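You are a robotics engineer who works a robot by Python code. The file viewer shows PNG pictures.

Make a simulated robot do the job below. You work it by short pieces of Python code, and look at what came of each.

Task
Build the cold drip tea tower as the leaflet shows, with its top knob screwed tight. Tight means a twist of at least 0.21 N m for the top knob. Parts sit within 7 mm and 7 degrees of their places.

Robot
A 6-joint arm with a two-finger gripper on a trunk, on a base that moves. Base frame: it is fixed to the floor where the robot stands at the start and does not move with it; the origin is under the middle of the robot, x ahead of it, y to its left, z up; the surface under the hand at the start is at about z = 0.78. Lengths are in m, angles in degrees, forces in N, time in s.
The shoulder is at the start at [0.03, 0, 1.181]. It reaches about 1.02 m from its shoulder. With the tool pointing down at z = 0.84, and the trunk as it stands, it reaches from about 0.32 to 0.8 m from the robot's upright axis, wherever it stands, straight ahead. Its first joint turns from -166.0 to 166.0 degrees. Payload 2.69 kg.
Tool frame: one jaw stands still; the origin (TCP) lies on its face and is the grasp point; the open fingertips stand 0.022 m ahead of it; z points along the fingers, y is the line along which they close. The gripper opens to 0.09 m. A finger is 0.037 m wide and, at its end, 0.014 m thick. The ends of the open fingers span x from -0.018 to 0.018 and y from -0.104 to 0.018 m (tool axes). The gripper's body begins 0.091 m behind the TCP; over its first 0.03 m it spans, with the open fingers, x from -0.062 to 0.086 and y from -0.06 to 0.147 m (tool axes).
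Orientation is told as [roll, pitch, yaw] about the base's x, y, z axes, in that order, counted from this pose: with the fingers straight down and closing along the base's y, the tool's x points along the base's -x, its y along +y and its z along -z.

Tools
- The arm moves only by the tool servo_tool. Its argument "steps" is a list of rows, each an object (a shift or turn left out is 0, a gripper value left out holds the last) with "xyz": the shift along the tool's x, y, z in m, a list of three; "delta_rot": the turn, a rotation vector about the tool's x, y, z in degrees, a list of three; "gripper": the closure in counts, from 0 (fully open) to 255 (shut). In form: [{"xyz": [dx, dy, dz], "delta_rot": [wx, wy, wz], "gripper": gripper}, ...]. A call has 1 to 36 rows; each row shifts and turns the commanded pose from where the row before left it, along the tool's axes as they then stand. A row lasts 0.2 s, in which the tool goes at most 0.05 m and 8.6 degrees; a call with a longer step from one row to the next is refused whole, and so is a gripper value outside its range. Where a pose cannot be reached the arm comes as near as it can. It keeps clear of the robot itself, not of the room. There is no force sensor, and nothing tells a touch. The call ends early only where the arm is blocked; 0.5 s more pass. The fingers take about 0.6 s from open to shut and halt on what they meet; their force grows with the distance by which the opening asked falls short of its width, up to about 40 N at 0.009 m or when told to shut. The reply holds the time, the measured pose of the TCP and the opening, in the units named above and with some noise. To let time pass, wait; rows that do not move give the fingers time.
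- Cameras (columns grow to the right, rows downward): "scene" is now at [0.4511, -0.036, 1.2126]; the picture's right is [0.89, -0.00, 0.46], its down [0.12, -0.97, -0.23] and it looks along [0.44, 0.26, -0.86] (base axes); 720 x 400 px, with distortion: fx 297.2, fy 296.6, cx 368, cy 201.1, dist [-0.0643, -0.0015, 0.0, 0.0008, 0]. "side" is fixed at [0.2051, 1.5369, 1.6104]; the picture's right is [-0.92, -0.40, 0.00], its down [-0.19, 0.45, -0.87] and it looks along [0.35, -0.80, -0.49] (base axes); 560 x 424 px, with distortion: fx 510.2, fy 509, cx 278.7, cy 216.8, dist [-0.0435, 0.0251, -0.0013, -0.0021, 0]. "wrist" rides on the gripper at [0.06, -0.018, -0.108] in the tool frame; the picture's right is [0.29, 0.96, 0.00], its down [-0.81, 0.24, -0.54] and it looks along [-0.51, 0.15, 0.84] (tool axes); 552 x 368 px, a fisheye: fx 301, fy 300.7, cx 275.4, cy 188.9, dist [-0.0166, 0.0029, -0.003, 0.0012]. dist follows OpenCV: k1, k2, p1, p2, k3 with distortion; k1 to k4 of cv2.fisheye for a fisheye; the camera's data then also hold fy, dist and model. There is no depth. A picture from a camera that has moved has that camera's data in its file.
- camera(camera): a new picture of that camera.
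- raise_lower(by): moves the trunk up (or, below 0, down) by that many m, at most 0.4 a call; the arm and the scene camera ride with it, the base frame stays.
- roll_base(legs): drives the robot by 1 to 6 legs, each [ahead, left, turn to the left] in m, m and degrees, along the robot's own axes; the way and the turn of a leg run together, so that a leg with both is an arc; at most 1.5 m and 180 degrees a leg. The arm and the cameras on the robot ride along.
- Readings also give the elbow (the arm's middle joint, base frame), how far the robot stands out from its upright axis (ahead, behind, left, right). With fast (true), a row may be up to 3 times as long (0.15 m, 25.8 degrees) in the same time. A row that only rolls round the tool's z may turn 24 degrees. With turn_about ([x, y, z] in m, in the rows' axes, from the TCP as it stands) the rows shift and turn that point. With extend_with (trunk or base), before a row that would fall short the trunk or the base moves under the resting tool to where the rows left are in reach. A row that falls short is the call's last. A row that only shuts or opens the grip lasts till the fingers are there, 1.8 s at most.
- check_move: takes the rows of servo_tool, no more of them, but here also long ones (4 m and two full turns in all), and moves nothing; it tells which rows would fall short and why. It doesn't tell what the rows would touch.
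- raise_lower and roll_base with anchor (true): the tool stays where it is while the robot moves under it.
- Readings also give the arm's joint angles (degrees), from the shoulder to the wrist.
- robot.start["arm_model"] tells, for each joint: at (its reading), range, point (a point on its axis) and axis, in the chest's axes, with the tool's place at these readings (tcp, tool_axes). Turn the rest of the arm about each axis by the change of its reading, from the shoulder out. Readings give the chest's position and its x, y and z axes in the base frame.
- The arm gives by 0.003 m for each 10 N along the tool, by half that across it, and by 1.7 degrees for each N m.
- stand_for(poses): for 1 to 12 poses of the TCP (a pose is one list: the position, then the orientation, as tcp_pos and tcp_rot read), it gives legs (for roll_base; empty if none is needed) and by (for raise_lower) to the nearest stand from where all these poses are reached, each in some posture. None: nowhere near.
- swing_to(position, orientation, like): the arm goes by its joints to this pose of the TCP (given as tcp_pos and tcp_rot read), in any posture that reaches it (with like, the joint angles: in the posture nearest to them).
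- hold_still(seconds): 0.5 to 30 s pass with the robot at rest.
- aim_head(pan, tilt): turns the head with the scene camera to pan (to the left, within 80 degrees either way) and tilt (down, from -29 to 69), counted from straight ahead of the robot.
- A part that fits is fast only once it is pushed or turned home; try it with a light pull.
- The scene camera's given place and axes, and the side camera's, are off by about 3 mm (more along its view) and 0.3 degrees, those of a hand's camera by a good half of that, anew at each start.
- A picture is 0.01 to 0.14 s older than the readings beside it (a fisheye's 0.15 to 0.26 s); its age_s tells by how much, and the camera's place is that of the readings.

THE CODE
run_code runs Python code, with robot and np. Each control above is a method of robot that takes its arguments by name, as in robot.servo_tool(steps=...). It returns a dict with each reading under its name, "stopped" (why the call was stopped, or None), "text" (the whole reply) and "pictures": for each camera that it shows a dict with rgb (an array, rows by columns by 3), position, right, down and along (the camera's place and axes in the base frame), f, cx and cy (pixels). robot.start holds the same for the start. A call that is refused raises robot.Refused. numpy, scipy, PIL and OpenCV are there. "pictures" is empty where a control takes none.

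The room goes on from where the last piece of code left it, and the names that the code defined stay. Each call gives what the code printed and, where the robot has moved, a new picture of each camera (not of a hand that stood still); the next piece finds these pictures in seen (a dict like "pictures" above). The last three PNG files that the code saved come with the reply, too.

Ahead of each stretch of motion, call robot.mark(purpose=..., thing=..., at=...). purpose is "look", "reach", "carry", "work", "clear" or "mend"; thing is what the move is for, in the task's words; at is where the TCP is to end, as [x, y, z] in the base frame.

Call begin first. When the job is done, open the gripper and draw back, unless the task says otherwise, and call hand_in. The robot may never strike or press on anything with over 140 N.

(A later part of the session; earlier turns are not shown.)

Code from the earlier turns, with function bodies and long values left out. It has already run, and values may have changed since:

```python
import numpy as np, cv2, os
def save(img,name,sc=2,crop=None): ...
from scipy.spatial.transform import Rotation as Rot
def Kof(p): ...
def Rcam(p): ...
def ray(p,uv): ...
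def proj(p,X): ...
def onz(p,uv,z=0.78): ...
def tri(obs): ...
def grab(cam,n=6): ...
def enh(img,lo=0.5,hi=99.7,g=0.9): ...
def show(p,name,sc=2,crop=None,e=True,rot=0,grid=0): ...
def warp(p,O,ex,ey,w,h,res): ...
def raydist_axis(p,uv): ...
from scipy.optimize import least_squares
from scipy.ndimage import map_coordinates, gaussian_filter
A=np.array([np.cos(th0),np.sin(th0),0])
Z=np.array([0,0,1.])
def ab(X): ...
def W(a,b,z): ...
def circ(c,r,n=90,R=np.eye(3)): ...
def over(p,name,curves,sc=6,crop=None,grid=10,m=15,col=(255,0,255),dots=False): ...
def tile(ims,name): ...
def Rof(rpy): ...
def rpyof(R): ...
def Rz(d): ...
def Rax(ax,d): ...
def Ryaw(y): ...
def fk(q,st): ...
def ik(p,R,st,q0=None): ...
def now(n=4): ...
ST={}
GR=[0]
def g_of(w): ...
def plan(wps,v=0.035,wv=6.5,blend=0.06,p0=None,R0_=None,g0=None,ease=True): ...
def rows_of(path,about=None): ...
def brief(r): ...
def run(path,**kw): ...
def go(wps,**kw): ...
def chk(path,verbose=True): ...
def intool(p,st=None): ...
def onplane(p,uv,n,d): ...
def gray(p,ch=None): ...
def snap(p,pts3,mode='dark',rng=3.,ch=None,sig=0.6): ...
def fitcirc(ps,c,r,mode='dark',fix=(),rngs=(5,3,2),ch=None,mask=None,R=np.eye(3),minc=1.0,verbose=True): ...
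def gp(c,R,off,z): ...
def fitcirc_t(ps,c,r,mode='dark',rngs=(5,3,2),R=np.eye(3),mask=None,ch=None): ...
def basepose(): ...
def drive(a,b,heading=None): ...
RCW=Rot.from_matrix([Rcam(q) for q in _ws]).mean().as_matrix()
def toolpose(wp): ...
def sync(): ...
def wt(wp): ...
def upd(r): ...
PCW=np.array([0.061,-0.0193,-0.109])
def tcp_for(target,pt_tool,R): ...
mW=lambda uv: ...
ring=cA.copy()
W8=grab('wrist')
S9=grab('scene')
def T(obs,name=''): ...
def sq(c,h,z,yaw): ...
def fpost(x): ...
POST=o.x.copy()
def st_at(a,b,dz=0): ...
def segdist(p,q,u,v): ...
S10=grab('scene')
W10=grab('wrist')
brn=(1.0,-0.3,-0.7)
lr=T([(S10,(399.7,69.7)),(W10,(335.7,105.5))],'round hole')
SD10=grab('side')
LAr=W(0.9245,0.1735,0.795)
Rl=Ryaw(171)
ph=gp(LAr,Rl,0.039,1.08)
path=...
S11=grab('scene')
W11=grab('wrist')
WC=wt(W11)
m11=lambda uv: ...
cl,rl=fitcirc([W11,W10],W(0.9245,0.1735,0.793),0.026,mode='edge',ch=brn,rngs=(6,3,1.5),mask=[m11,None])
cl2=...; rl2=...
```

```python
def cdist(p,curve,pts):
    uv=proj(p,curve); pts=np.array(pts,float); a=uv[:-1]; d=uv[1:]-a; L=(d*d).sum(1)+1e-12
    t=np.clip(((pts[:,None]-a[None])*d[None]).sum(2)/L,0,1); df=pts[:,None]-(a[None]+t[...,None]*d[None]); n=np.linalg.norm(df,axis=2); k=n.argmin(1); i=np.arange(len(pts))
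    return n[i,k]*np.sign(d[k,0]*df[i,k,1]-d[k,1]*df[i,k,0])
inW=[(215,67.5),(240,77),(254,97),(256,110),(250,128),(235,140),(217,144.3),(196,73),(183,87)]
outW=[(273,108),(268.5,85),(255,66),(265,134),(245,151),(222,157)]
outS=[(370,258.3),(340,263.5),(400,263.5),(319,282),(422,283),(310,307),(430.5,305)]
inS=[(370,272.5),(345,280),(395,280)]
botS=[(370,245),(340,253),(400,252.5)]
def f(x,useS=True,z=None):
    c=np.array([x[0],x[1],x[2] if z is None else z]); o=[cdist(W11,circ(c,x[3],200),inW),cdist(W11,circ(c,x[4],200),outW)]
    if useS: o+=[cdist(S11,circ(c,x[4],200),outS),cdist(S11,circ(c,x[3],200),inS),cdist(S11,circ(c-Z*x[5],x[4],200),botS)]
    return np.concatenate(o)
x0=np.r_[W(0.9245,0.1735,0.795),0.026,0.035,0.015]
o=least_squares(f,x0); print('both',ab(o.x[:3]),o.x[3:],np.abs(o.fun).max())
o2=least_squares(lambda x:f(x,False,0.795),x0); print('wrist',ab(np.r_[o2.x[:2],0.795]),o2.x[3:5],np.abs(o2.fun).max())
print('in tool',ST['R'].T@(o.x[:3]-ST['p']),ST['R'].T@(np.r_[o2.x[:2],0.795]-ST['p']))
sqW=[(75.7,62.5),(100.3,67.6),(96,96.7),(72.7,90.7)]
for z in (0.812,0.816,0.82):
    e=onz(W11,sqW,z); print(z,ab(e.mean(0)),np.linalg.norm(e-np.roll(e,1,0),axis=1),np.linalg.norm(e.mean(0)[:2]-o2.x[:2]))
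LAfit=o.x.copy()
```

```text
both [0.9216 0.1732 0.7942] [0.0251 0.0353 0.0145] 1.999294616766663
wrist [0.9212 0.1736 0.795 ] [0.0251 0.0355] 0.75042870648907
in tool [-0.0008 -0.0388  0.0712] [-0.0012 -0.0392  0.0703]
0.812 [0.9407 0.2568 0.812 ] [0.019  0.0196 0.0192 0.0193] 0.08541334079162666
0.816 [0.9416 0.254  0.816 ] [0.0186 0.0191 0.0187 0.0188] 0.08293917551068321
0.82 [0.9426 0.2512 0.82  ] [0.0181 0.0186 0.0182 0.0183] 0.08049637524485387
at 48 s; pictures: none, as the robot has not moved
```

```python
LAr=np.r_[(LAfit[:2]+o2.x[:2])/2,0.7945]; Rl=ST['R'].copy(); Rl=Ryaw(171)
pg=gp(LAr,Rl,0.0362,0.8042)
robot.mark(purpose="reach",thing="lower arm",at=pg.tolist())
path=plan([(gp(LAr,Rl,0.0385,0.825),Rl,g_of(0.027)),(gp(LAr,Rl,0.038,0.8075),Rl),(pg,Rl)],v=0.014,blend=0.005)
path+=[(pg,Rl,g_of(0.02)),(pg,Rl,g_of(0.010)),(pg,Rl,g_of(0.010))]
r=run(path)
S12=grab('scene'); W12=grab('wrist')
show(W12,'b.png',4,(0,0,380,280),grid=20); show(S12,'a.png',4,(220,200,520,400),grid=20)
```

```text
t 51.2 abz [0.9132 0.1382 0.8033] rpy [0.3, -0.1, -178.5] w 0.012 q [-23.2, 70.4, 0.0, 64.3, -0.4, 45.3, -160.0] stopped None
  err mm [-2.6  0.6 -0.9] deg [-0.25 -0.04  0.03]
at 51 s; pictures: scene, wrist, side, b.png, a.png
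```

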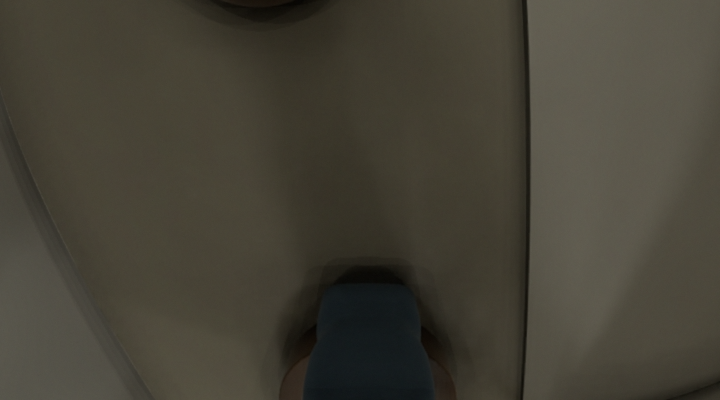

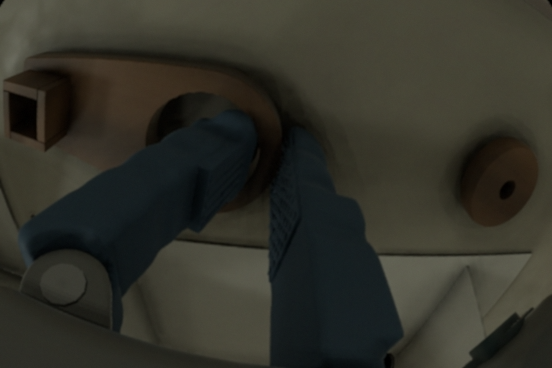

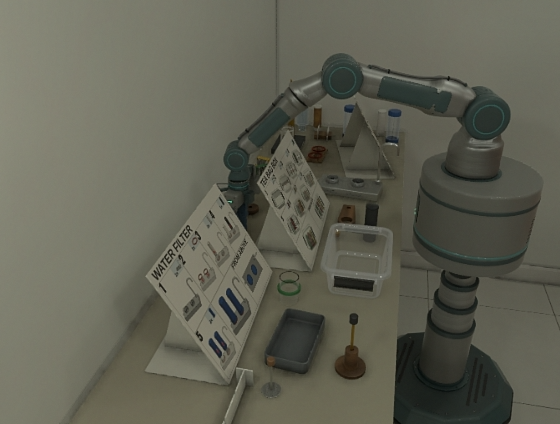

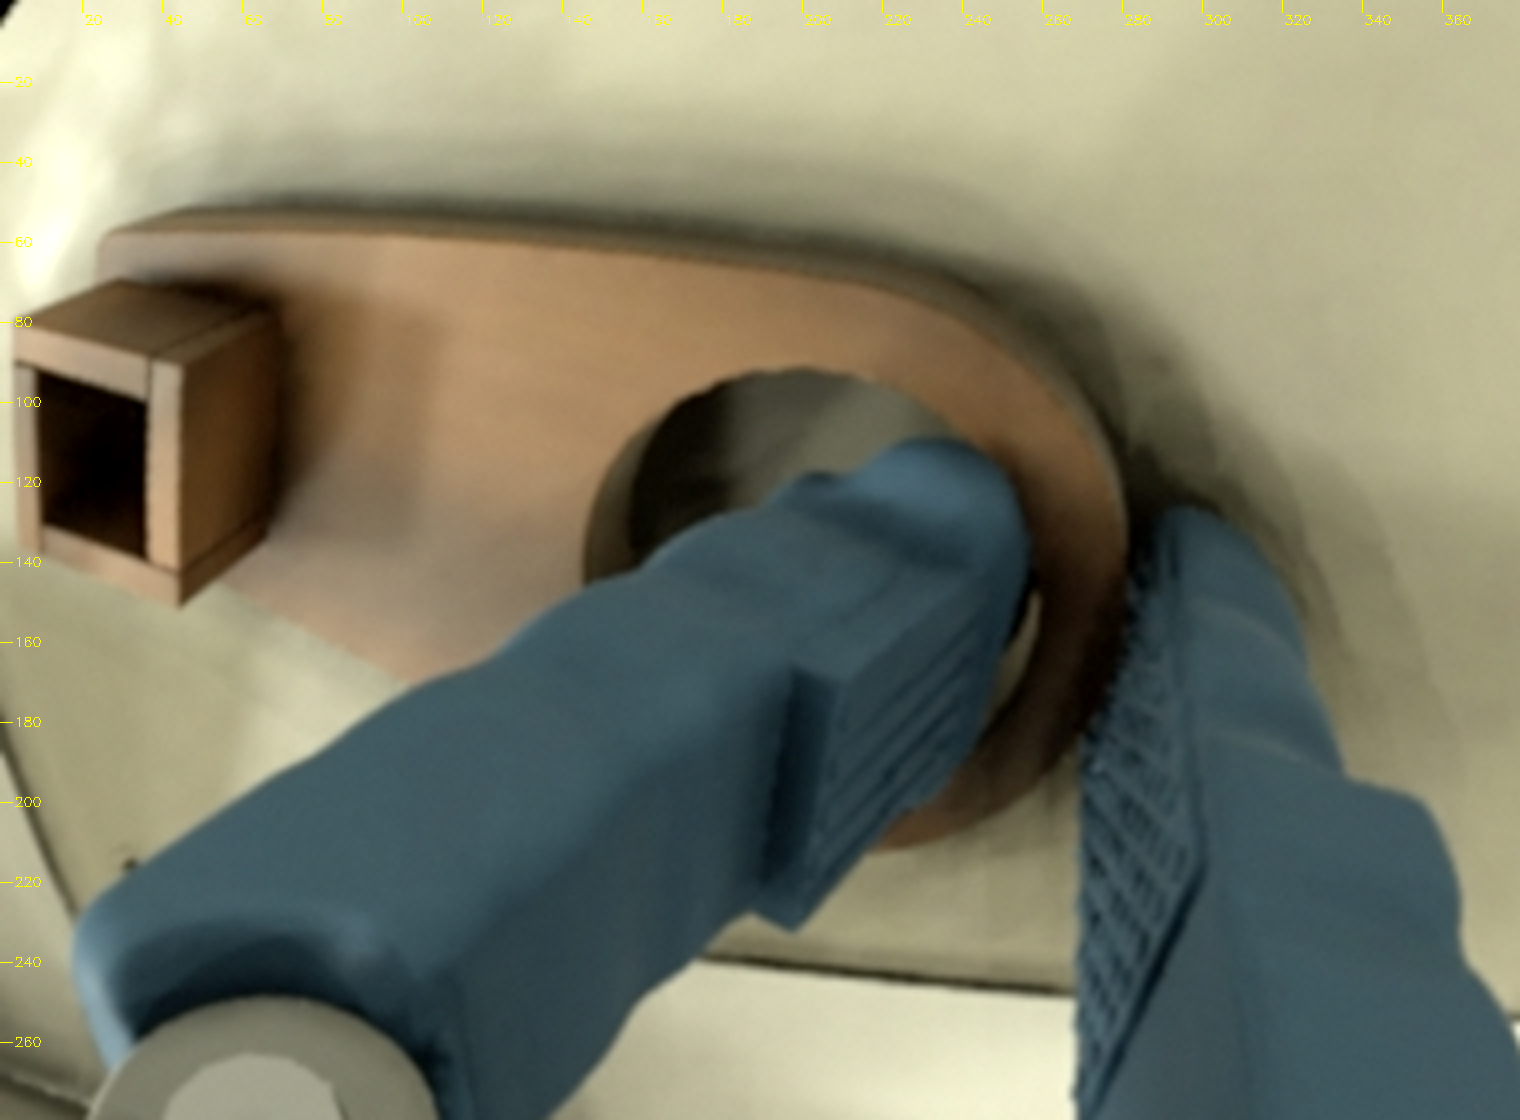

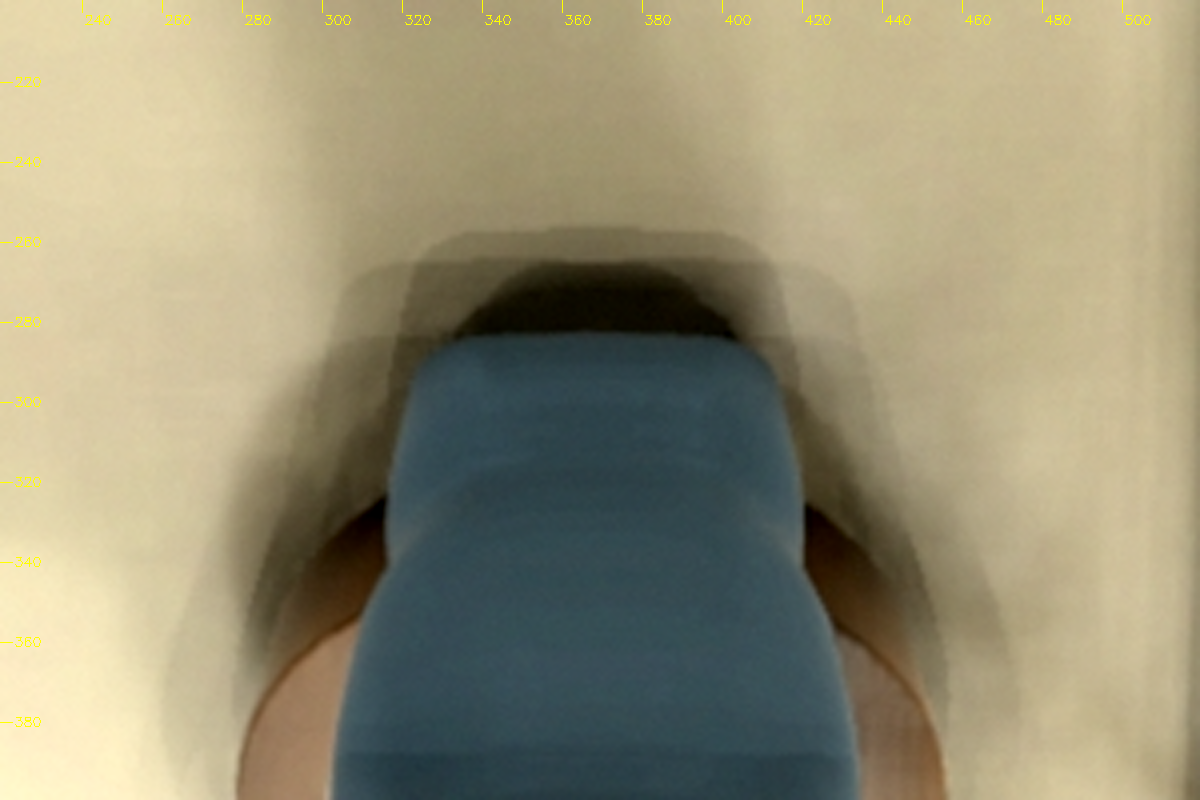

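```python
p0=ST['p'].copy(); R=ST['R'].copy()
robot.mark(purpose="carry",thing="lower arm",at=W(0.918,-0.547,0.953).tolist())
path=[(p0,R,GR[0]),(p0,R,255),(p0,R,255)]+plan([(p0+Z*0.06,R)],v=0.02,g0=255)[1:]
r=run(path)
S13=grab('scene'); W13=grab('wrist')
show(W13,'b.png',4,(0,0,380,280),grid=20); show(S13,'a.png',4,(220,200,520,400),grid=20)
show(W13,'c.png',12,(0,55,85,165),grid=5)
```

```text
t 53.2 abz [0.9157 0.1367 0.8654] rpy [0.3, -0.2, -178.5] w 0.0114 q [-23.0, 64.2, 0.0, 66.8, -0.3, 48.9, -160.2] stopped None
  err mm [ 2.5 -1.5  2.2] deg [-0.03  0.15  0.02]
at 53 s; pictures: scene, wrist, side, b.png, a.png, c.png
```

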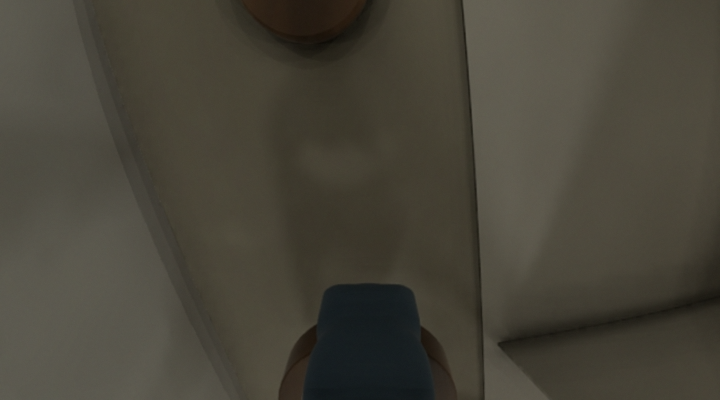

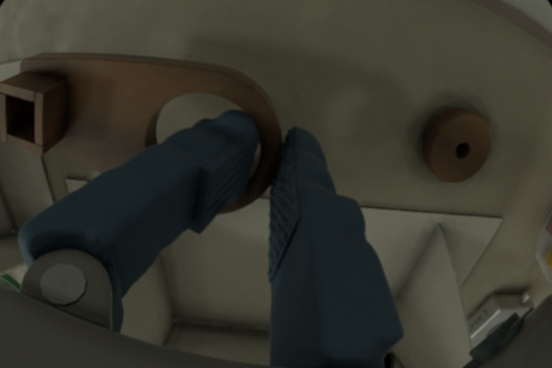

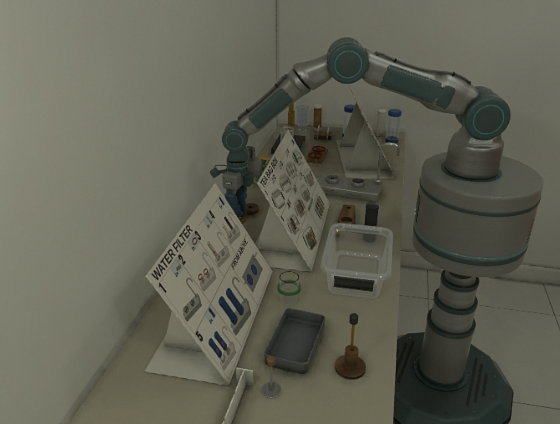

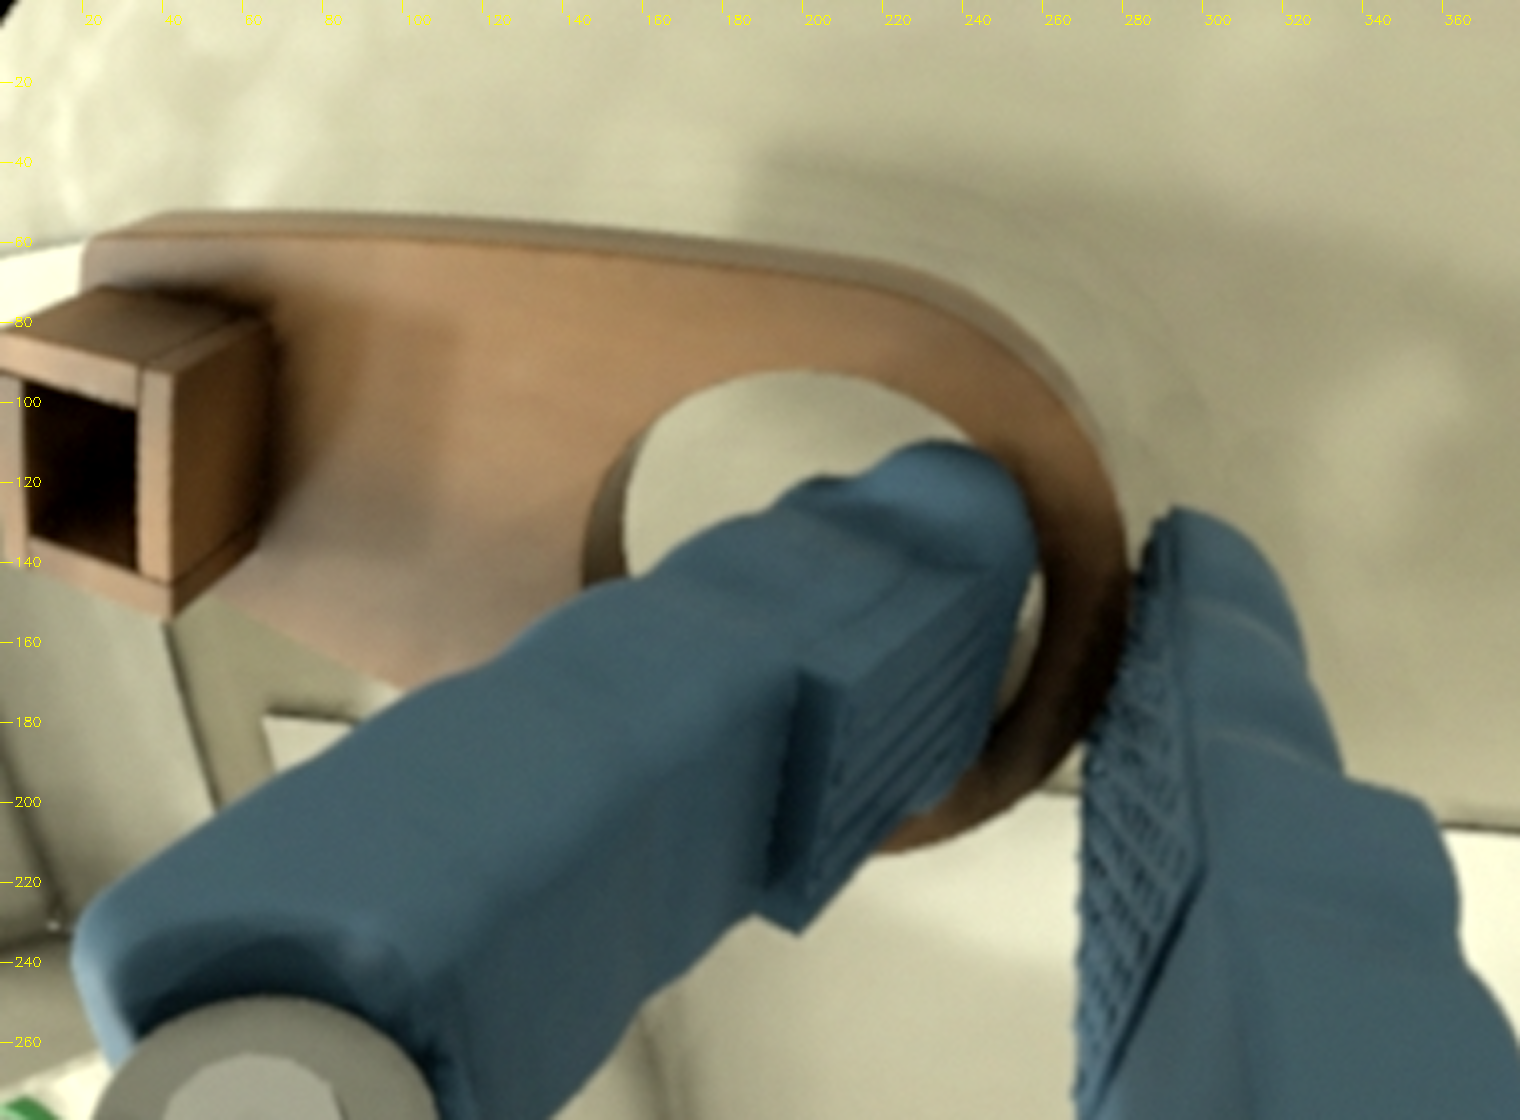

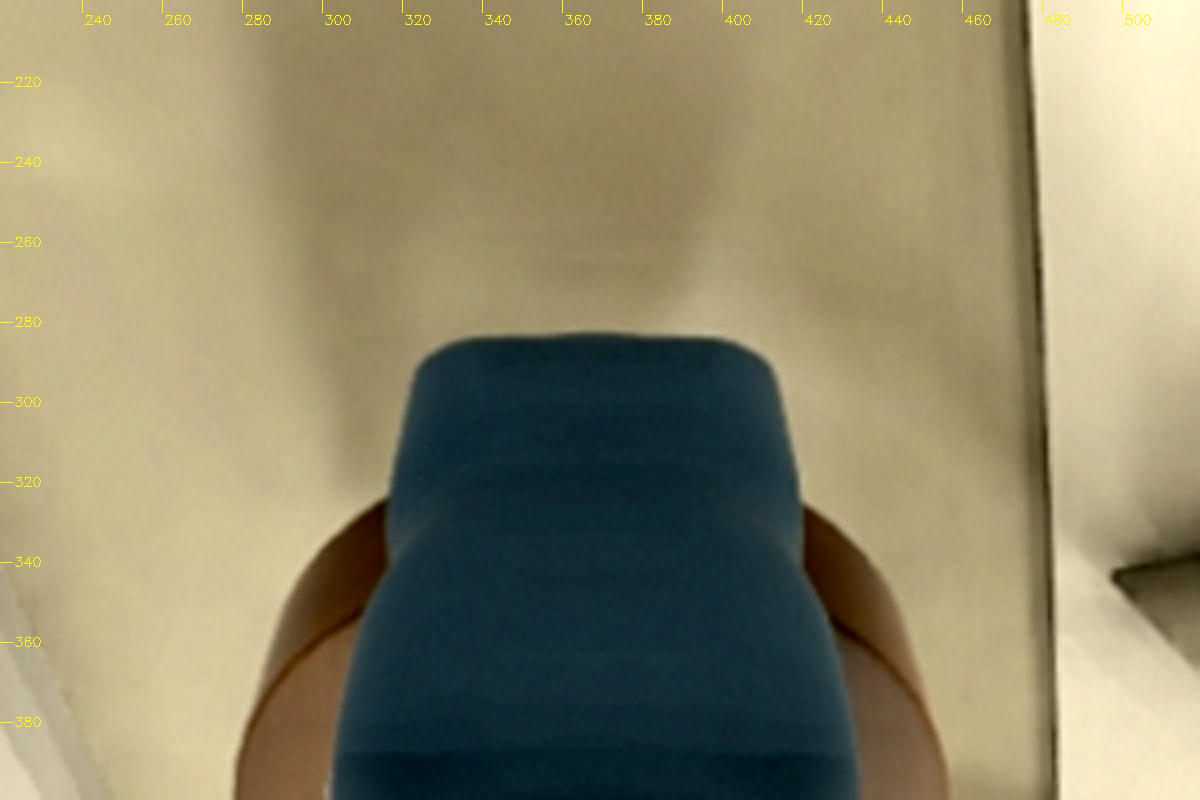

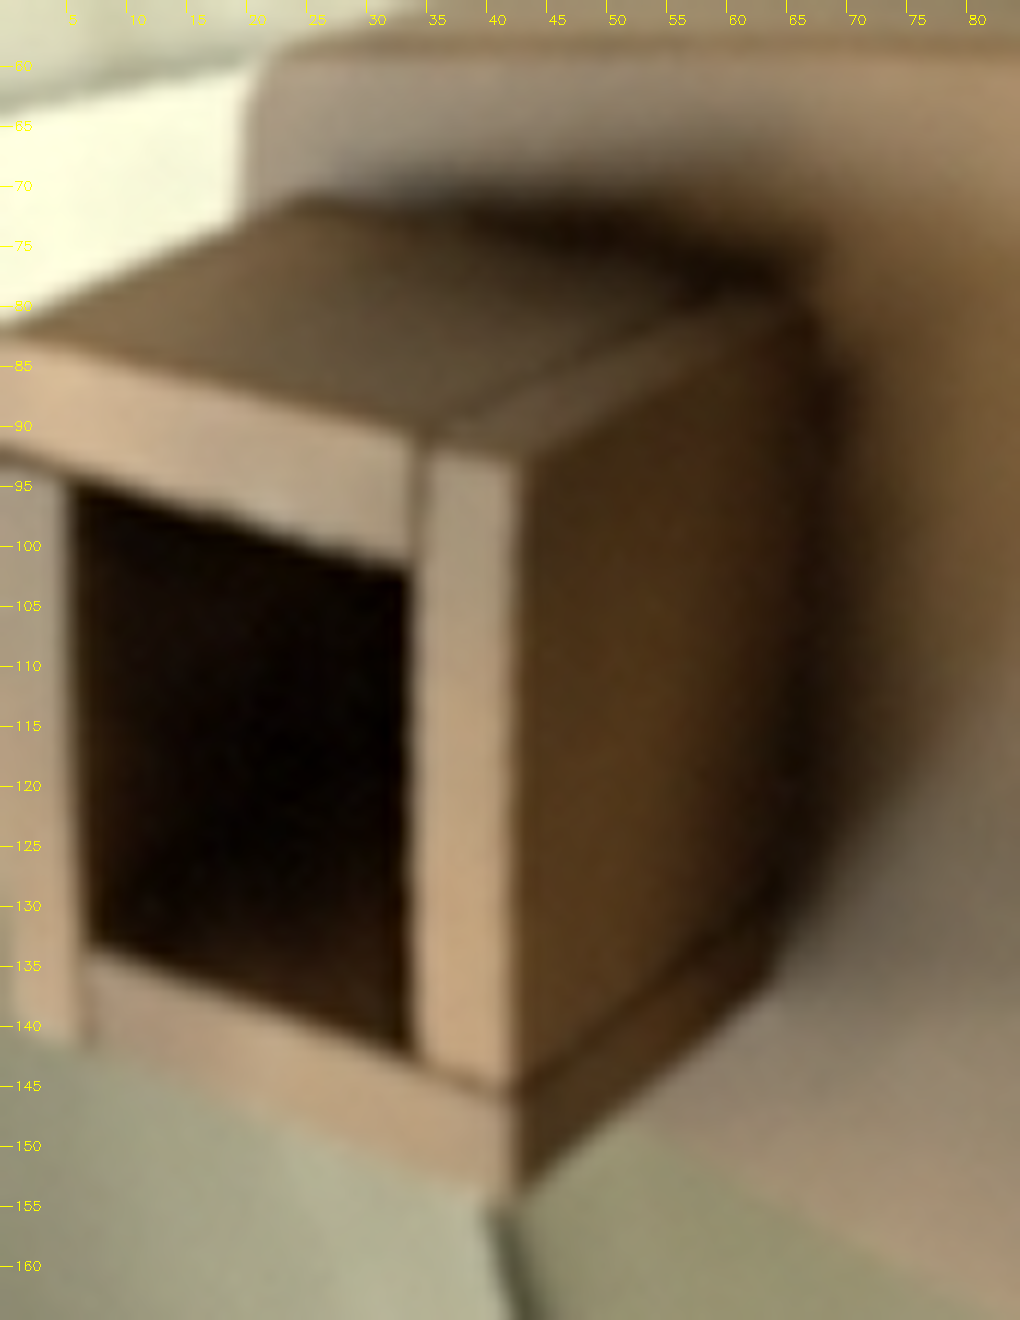

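```python
from scipy.ndimage import binary_dilation
def seg(a,b,n=14,m=0.12): t=np.linspace(m,1-m,n)[:,None]; return np.array(a)*(1-t)+np.array(b)*t
def arc(c,r,a0,a1,n=24): t=np.radians(np.linspace(a0,a1,n)); return np.array(c)+np.c_[r*np.cos(t),r*np.sin(t),0*t]
def bluemask(p,it=4):
    im=gaussian_filter(p['rgb'].astype(np.float32),(1,1,0)); return binary_dilation(im[...,2]>im[...,0]*1.12+1,iterations=it)
def pose6(x): return Rot.from_rotvec(x[3:6]).as_matrix(),np.array(x[:3])
def track(views,curves_of,x0,free,rngs=(4,2,1.5,1.2),minc=1.0,ch=None,prior=None,verbose=True):
    """views: list of pictures; curves_of(x,i)-> list of 3D curves"""
    x=np.array(x0,float); ms=[bluemask(p) for p in views]
    for rg in rngs:
        obs=[]
        for i,p in enumerate(views):
            for j,cv in enumerate(curves_of(x,i)):
                uv,n,ok,cn=snap(p,cv,'edge',rg,ch); ok&=cn>minc
                ui=np.clip(np.round(uv).astype(int),0,np.array(ms[i].shape[::-1])-1); ok&=~ms[i][ui[:,1],ui[:,0]]
                obs.append((i,j,uv,n,ok))
        def f(y,split=False):
            xx=x.copy(); xx[free]=y; cs=[curves_of(xx,i) for i in range(len(views))]
            o=[((proj(views[i],cs[i][j])-uv)*n).sum(1)[ok] for i,j,uv,n,ok in obs]
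            if split: return o
            if prior is not None: o.append(prior(xx))
            return np.concatenate(o)
        o=least_squares(f,x[free],loss='cauchy',f_scale=0.3,x_scale='jac'); x[free]=o.x
    if verbose: print('n',len(o.fun),'med',np.median(abs(o.fun)).round(2),[ (round(float(np.median(v)),1) if len(v) else None) for v in f(o.x,True)])
    return x
# lower arm model: origin under the round hole, X to the square hole, Z up
def la_model(m):
    ri,ro,t,H,L,hs,ho,wy,sl=m
    c=[arc((0,0,t),ri,-150,150),arc((0,0,t),ri,-35,5,8),arc((0,0,0),ri,-35,20,10),arc((0,0,t),ro,95,265)]
    c[0]=arc((0,0,t),ri,-130,-60,12); c.append(arc((0,0,t),ri,150,215,10))
    P=lambda sx,sy,h,z:(L+sx*h,sy*h,z)
    c+=[seg(P(-1,-1,hs,H),P(1,-1,hs,H)),seg(P(1,-1,hs,H),P(1,1,hs,H)),seg(P(1,1,hs,H),P(-1,1,hs,H)),seg(P(-1,1,hs,H),P(-1,-1,hs,H))]
    c+=[seg(P(-1,-1,ho,H),P(1,-1,ho,H)),seg(P(-1,1,ho,H),P(-1,-1,ho,H)),seg(P(1,1,ho,H),P(-1,1,ho,H)),seg(P(1,-1,ho,H),P(1,-1,ho,t)),seg(P(-1,1,ho,H),P(-1,1,ho,t))]
    c+=[seg((0.01,-wy+0.01*sl,t),(0.09,-wy+0.09*sl,t),24),seg((0.04,wy-0.04*sl,t),(0.075,wy-0.075*sl,t),14)]
    return c
m0=[0.0251,0.0354,0.0145,0.035,0.0836,0.0095,0.0145,0.0358,0.15]
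def cv_flat(x,i):
    R=Rz(x[9+3*i+2]); o=np.array([x[9+3*i],x[9+3*i+1],0.78]); return [c@R.T+o for c in la_model(x[:9])]
yaw0=np.degrees(np.arctan2(*(W(0.9414,0.2547,0)-W(0.9212,0.1736,0))[[1,0]]))
x0=np.r_[m0,LAr[:2],yaw0,LAr[:2]+(Rl[:,1]*0.001-A*0.0015)[:2],yaw0]
tile([over(W11,None,cv_flat(x0,0),sc=4,dots=True),over(W12,None,cv_flat(x0,1),sc=4,dots=True)],'a.png')
xm=track([W11,W12],cv_flat,x0,list(range(15)),rngs=(5,4,3,2,1.5,1.2))
print(xm)
tile([over(W11,None,cv_flat(xm,0),sc=4,dots=True),over(W12,None,cv_flat(xm,1),sc=4,dots=True)],'b.png')
```

```text
n 400 med 0.11 [-0.1, -0.0, 0.2, 0.1, -0.3, -0.1, -0.1, -0.0, -0.1, -0.1, 0.4, -0.1, -0.1, -0.2, 0.1, 0.0, 0.2, -0.1, 0.3, -0.1, 0.3, 0.1, 0.2, 0.1, -0.1, 0.0, 0.3, -0.1, 0.0, -0.1, -0.1, -0.1]
[ 0.0255  0.0349  0.0166  0.036   0.083   0.0096  0.0142  0.0353  0.1586  0.8746  0.3385 86.5149  0.8724  0.3376 87.0277]
at 53 s; pictures: none, as the robot has not moved
```

```python
LM=xm[:9].copy()
def la_in_tool(Wp,x0,rngs=(4,3,2,1.5,1.2),name='a.png'):
    w=wt(Wp)
    def cvs(x,i):
        R=Rot.from_rotvec(x[3:6]).as_matrix()@RL0; return [c@R.T+x[:3] for c in la_model(LM)]
    x=track([w],cvs,x0,list(range(6)),rngs=rngs)
    R=Rot.from_rotvec(x[3:6]).as_matrix()@RL0
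    print('origin',x[:3],'drot',np.degrees(x[3:]).round(2),'sq bottom',x[:3]+R@[LM[4],0,0],'sq top',x[:3]+R@[LM[4],0,LM[3]])
    if name: over(w,name,cvs(x,0),sc=5,dots=True)
    return x,R
tp=toolpose(W12); RL0=tp['R'].T@Rz(xm[14]); o12=tp['R'].T@(np.array([xm[12],xm[13],0.78])-tp['p']); print(o12,RL0)
x12,_=la_in_tool(W12,np.r_[o12,0,0,0],name=None)
x13,RL=la_in_tool(W13,x12,rngs=(6,5,4,3,2,1.5,1.2))
```

```text
[ 0.0007 -0.0354  0.0231] [[ 0.0785 -0.9969  0.0006]
 [-0.9969 -0.0785  0.0044]
 [-0.0043 -0.0009 -1.    ]]
n 195 med 0.1 [0.3, 0.1, 0.3, 0.0, 0.3, 0.1, 0.0, 0.1, -0.2, -0.1, 0.2, -0.2, 0.1, -0.1, -0.1, 0.1]
origin [ 0.0006 -0.0354  0.0233] drot [ 0.27 -0.09  0.06] sq bottom [ 0.0072 -0.1181  0.0226] sq top [ 0.0073 -0.1178 -0.0135]
n 193 med 0.12 [0.1, 0.2, 0.2, 0.7, 0.4, 0.0, -0.1, -0.0, -0.1, -0.1, 0.2, -0.3, -0.0, -0.2, -0.5, -0.2]
origin [ 0.0007 -0.0354  0.0224] drot [ 1.81 -0.3  -0.03] sq bottom [ 0.0071 -0.1181  0.0195] sq top [ 0.0073 -0.1168 -0.0165]
at 53 s; pictures: a.png
```

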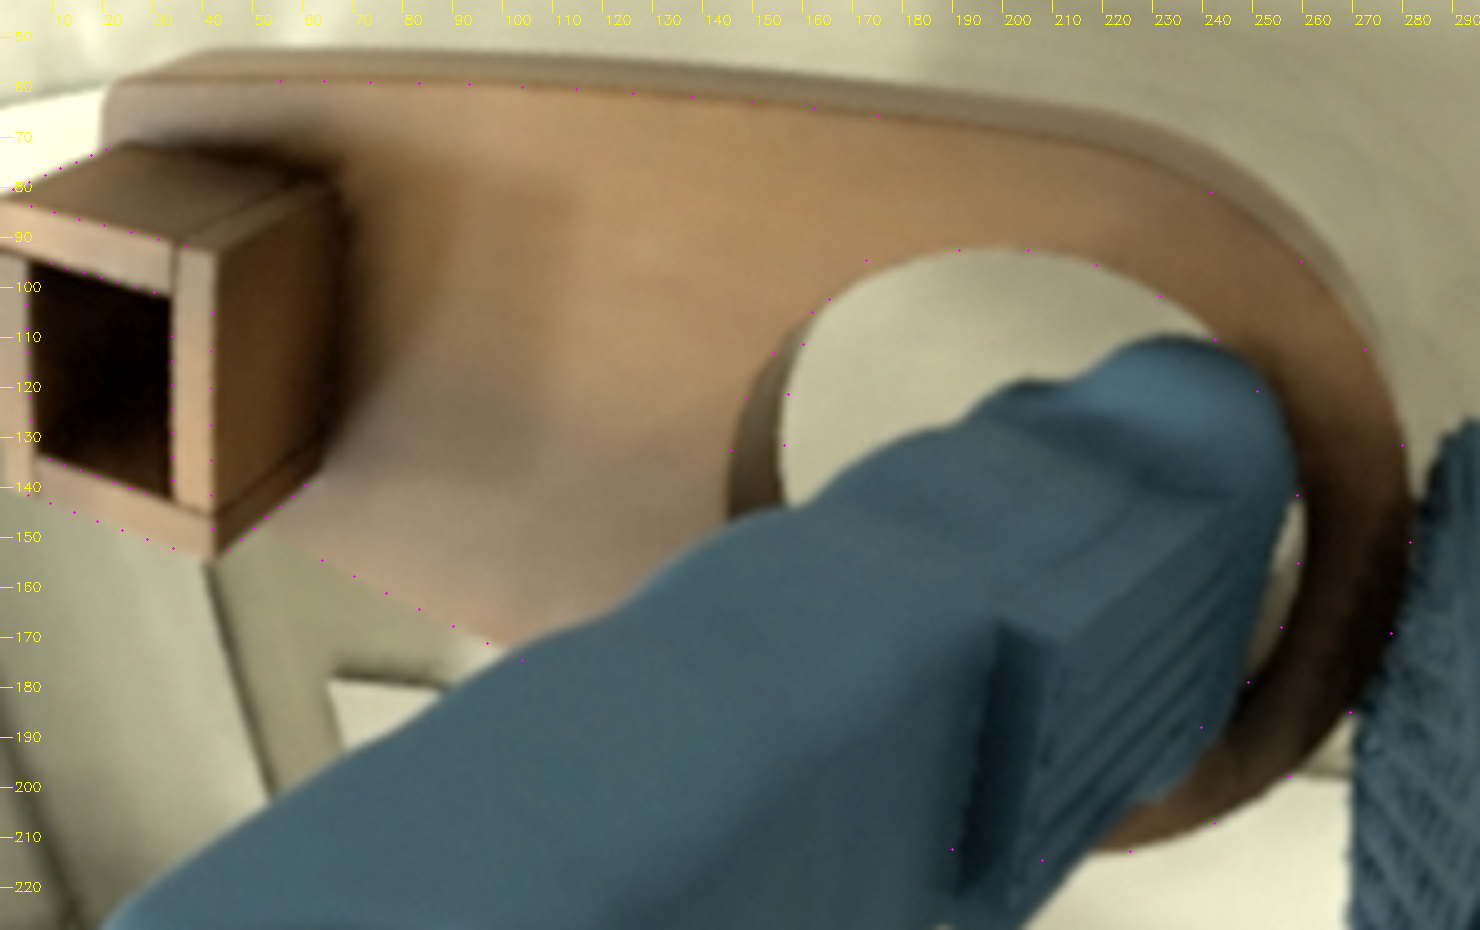

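```python
TYAW=1.15
def Rtarget(tyaw): return Rz(10.5+tyaw-90)   # model X -> from ring to post
Rp=Rtarget(TYAW)@RL.T; print(rpyof(Rp))
SQB=x13[:3]+RL@[LM[4],0,0]
pend=tcp_for(W(0.9227,-0.6643,0.929),SQB,Rp); print(ab(pend))
robot.mark(purpose="carry",thing="lower arm",at=pend.tolist())
p0=ST['p'].copy()
path=plan([(np.r_[p0[:2],1.115],ST['R']),(W(0.82,0.07,1.125),Ryaw(105)),(W(0.815,-0.024,1.118),Rp)],wv=7,v=0.032,blend=0.04)
print(len(path), max(ab(p+R@np.array([0.02,-0.142,0]))[0] for p,R,g in path))
r=run(path)
if not r['stopped']:
    r=drive(0.205,-0.50)
W14=grab('wrist'); S14=grab('scene')
x14,RL=la_in_tool(W14,x13,name=None)
show(W14,'a.png',4,(0,0,380,368),grid=20)
```

```text
[ 2.0558  0.3323 16.1239]
[ 0.9184 -0.5468  0.9527]
35 0.9779155894049747
t 61.1 abz [ 0.8146 -0.0224  1.114 ] rpy [2.1, 0.0, 16.4] w 0.0114 q [-8.0, 29.8, 0.0, 91.2, 2.6, 59.3, -11.6] stopped None
  err mm [-0.4  1.6 -4. ] deg [ 0.18 -0.15  0.32]
t 64.2 abz [ 0.813  -0.5331  1.115 ] rpy [2.1, 0.1, 16.3] w 0.0114 q [-8.0, 29.8, 0.0, 91.1, 2.5, 59.4, -11.1] stopped None
base ab [ 0.2039 -0.4959  0.    ] -1.7 [0.656, 0.27, 0.27, 0.27]
n 177 med 0.19 [-0.2, -0.2, -0.1, -0.0, -0.6, -0.1, -0.1, 0.1, -0.2, -0.2, 0.3, -0.2, 0.1, -0.1, 0.3, -0.3]
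origin [ 0.0011 -0.0352  0.0223] drot [1.89 0.27 0.01] sq bottom [ 0.0076 -0.1178  0.0192] sq top [ 0.0075 -0.1165 -0.0168]
at 64 s; pictures: scene, wrist, side, a.png
```

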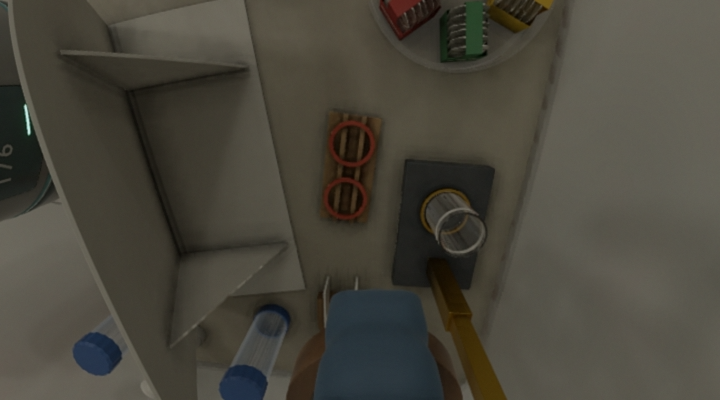

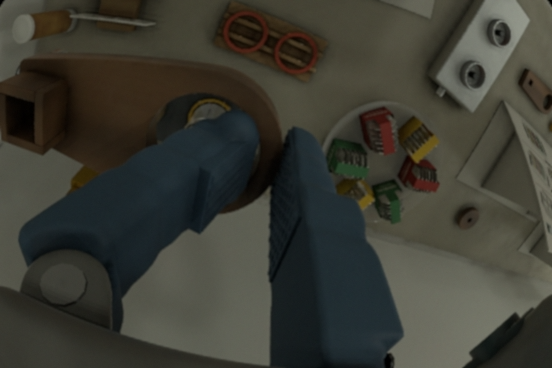

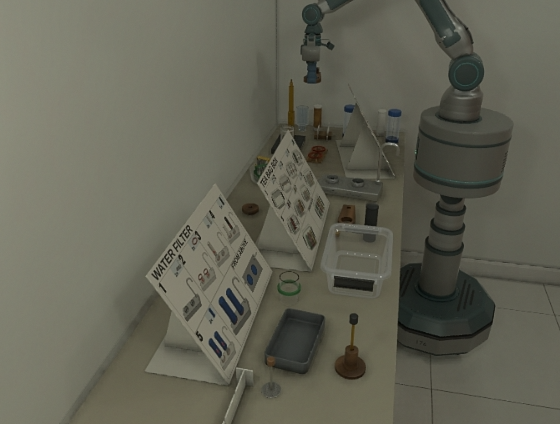

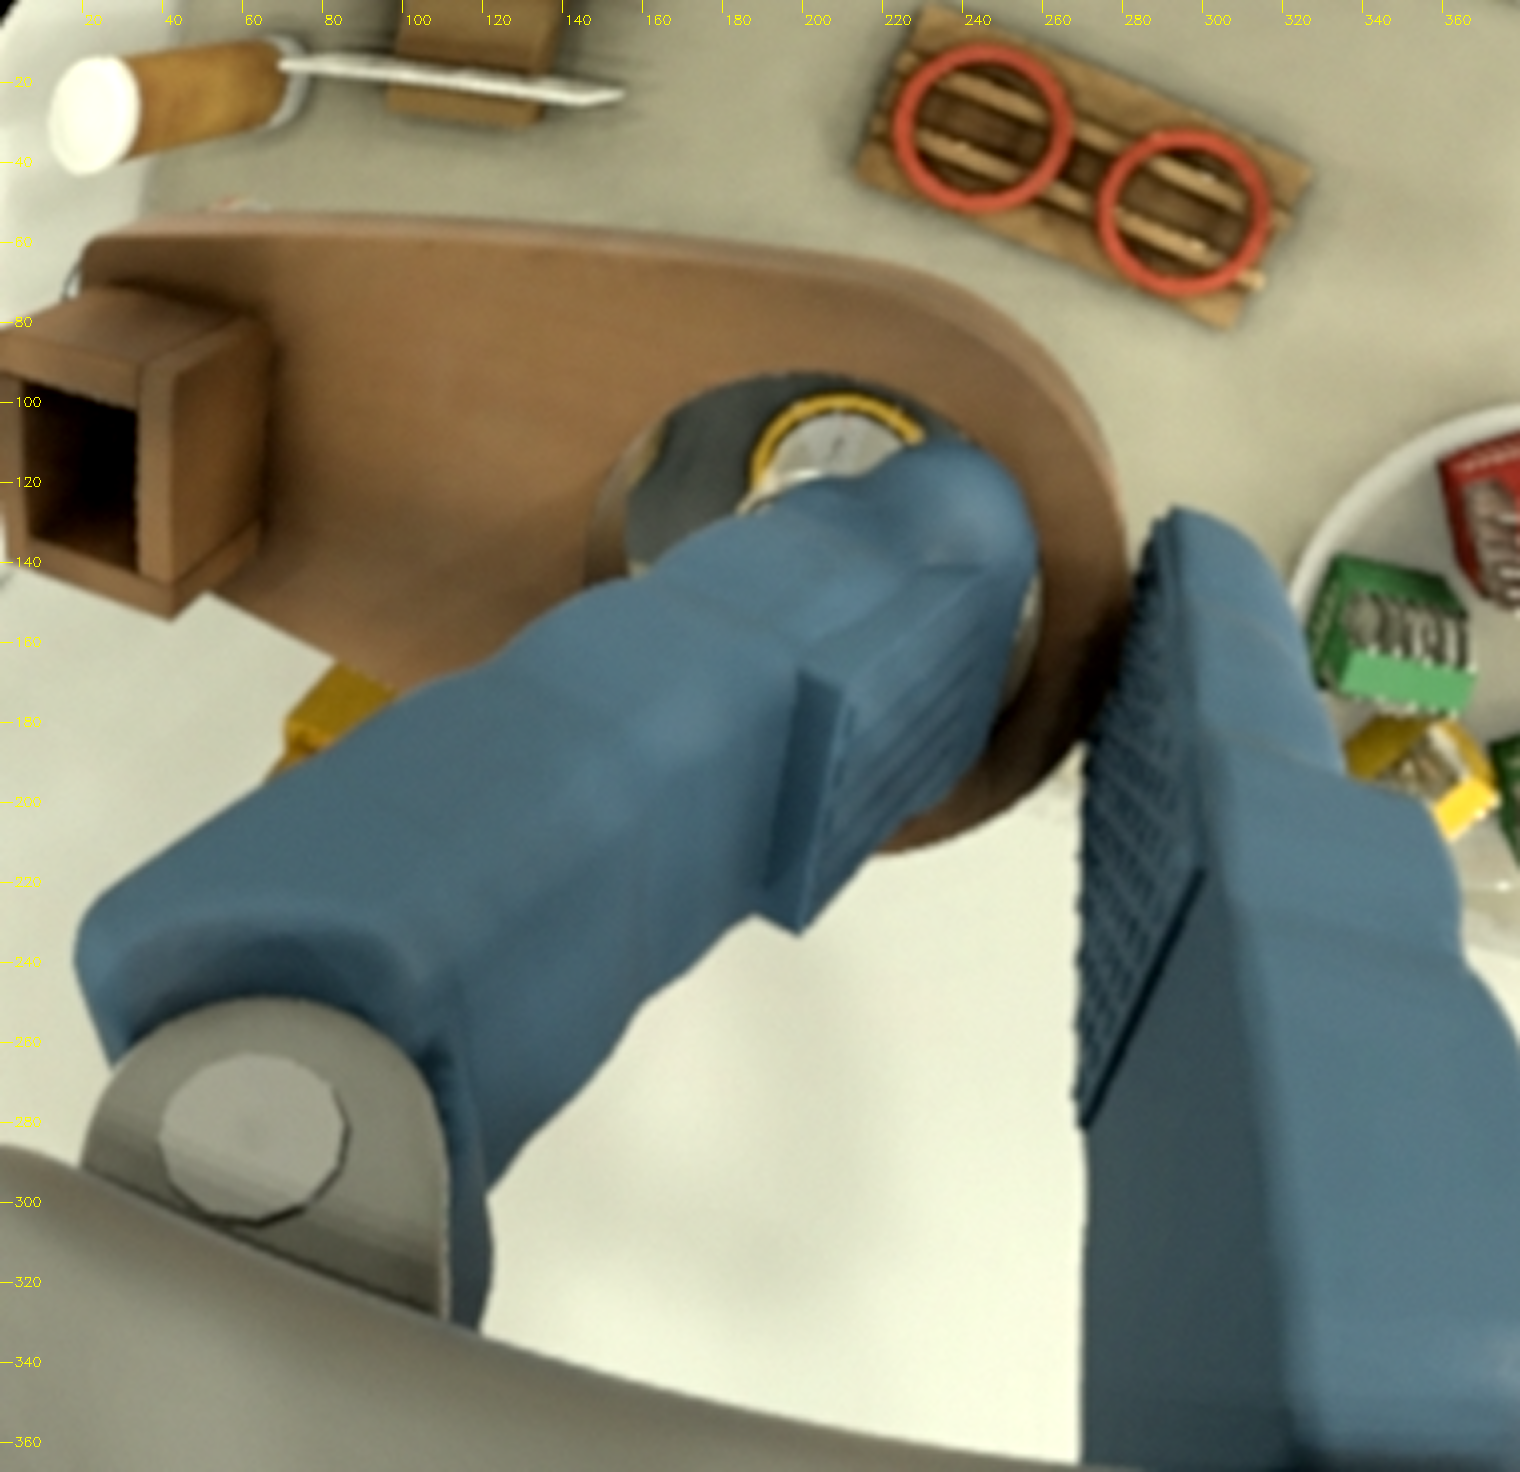

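```python
def post_model(x):
    c=W(x[0],x[1],0); out={}
    for i,k in enumerate(['lo','mid','top']): out[k]=sq(c,x[3+2*i],x[4+2*i],x[2])
    out['tip']=np.r_[c[:2],x[9]]; return out
POST[2]=1.15
def post_wire(x):
    m=post_model(x); cs=[]
    zb={'lo':0.805,'mid':x[4],'top':x[6]}
    for k in ['lo','mid','top']:
        for i in range(4):
            cs.append(seg(m[k][i],m[k][i+1],6,0)); cs.append(seg(m[k][i],np.r_[m[k][i][:2],zb[k]],12,0))
    cs.append(m['tip'][None]); return cs
def camat(p,R):
    q=dict(W14); q['position']=p+R@PCW; q['right'],q['down'],q['along']=(R@RCW).T; return q
ims=[]
for da,dz in [(-0.075,0.004),(-0.055,0.004),(-0.04,0.004)]:
    p=tcp_for(W(0.9227+da,-0.6643,1.068+dz),SQB,Rp)
    ims.append(over(camat(p,Rp),None,post_wire(POST),sc=4,crop=(0,80,140,260)))
tile(ims,'a.png')
tile([over(W14,None,post_wire(POST)+[circ(ring,0.0318)],sc=5,crop=(40,80,240,230)),over(S14,None,post_wire(POST)+[circ(ring,0.0318)],sc=5,crop=(380,150,520,400))],'b.png')
```

```text
at 64 s; pictures: a.png, b.png
```

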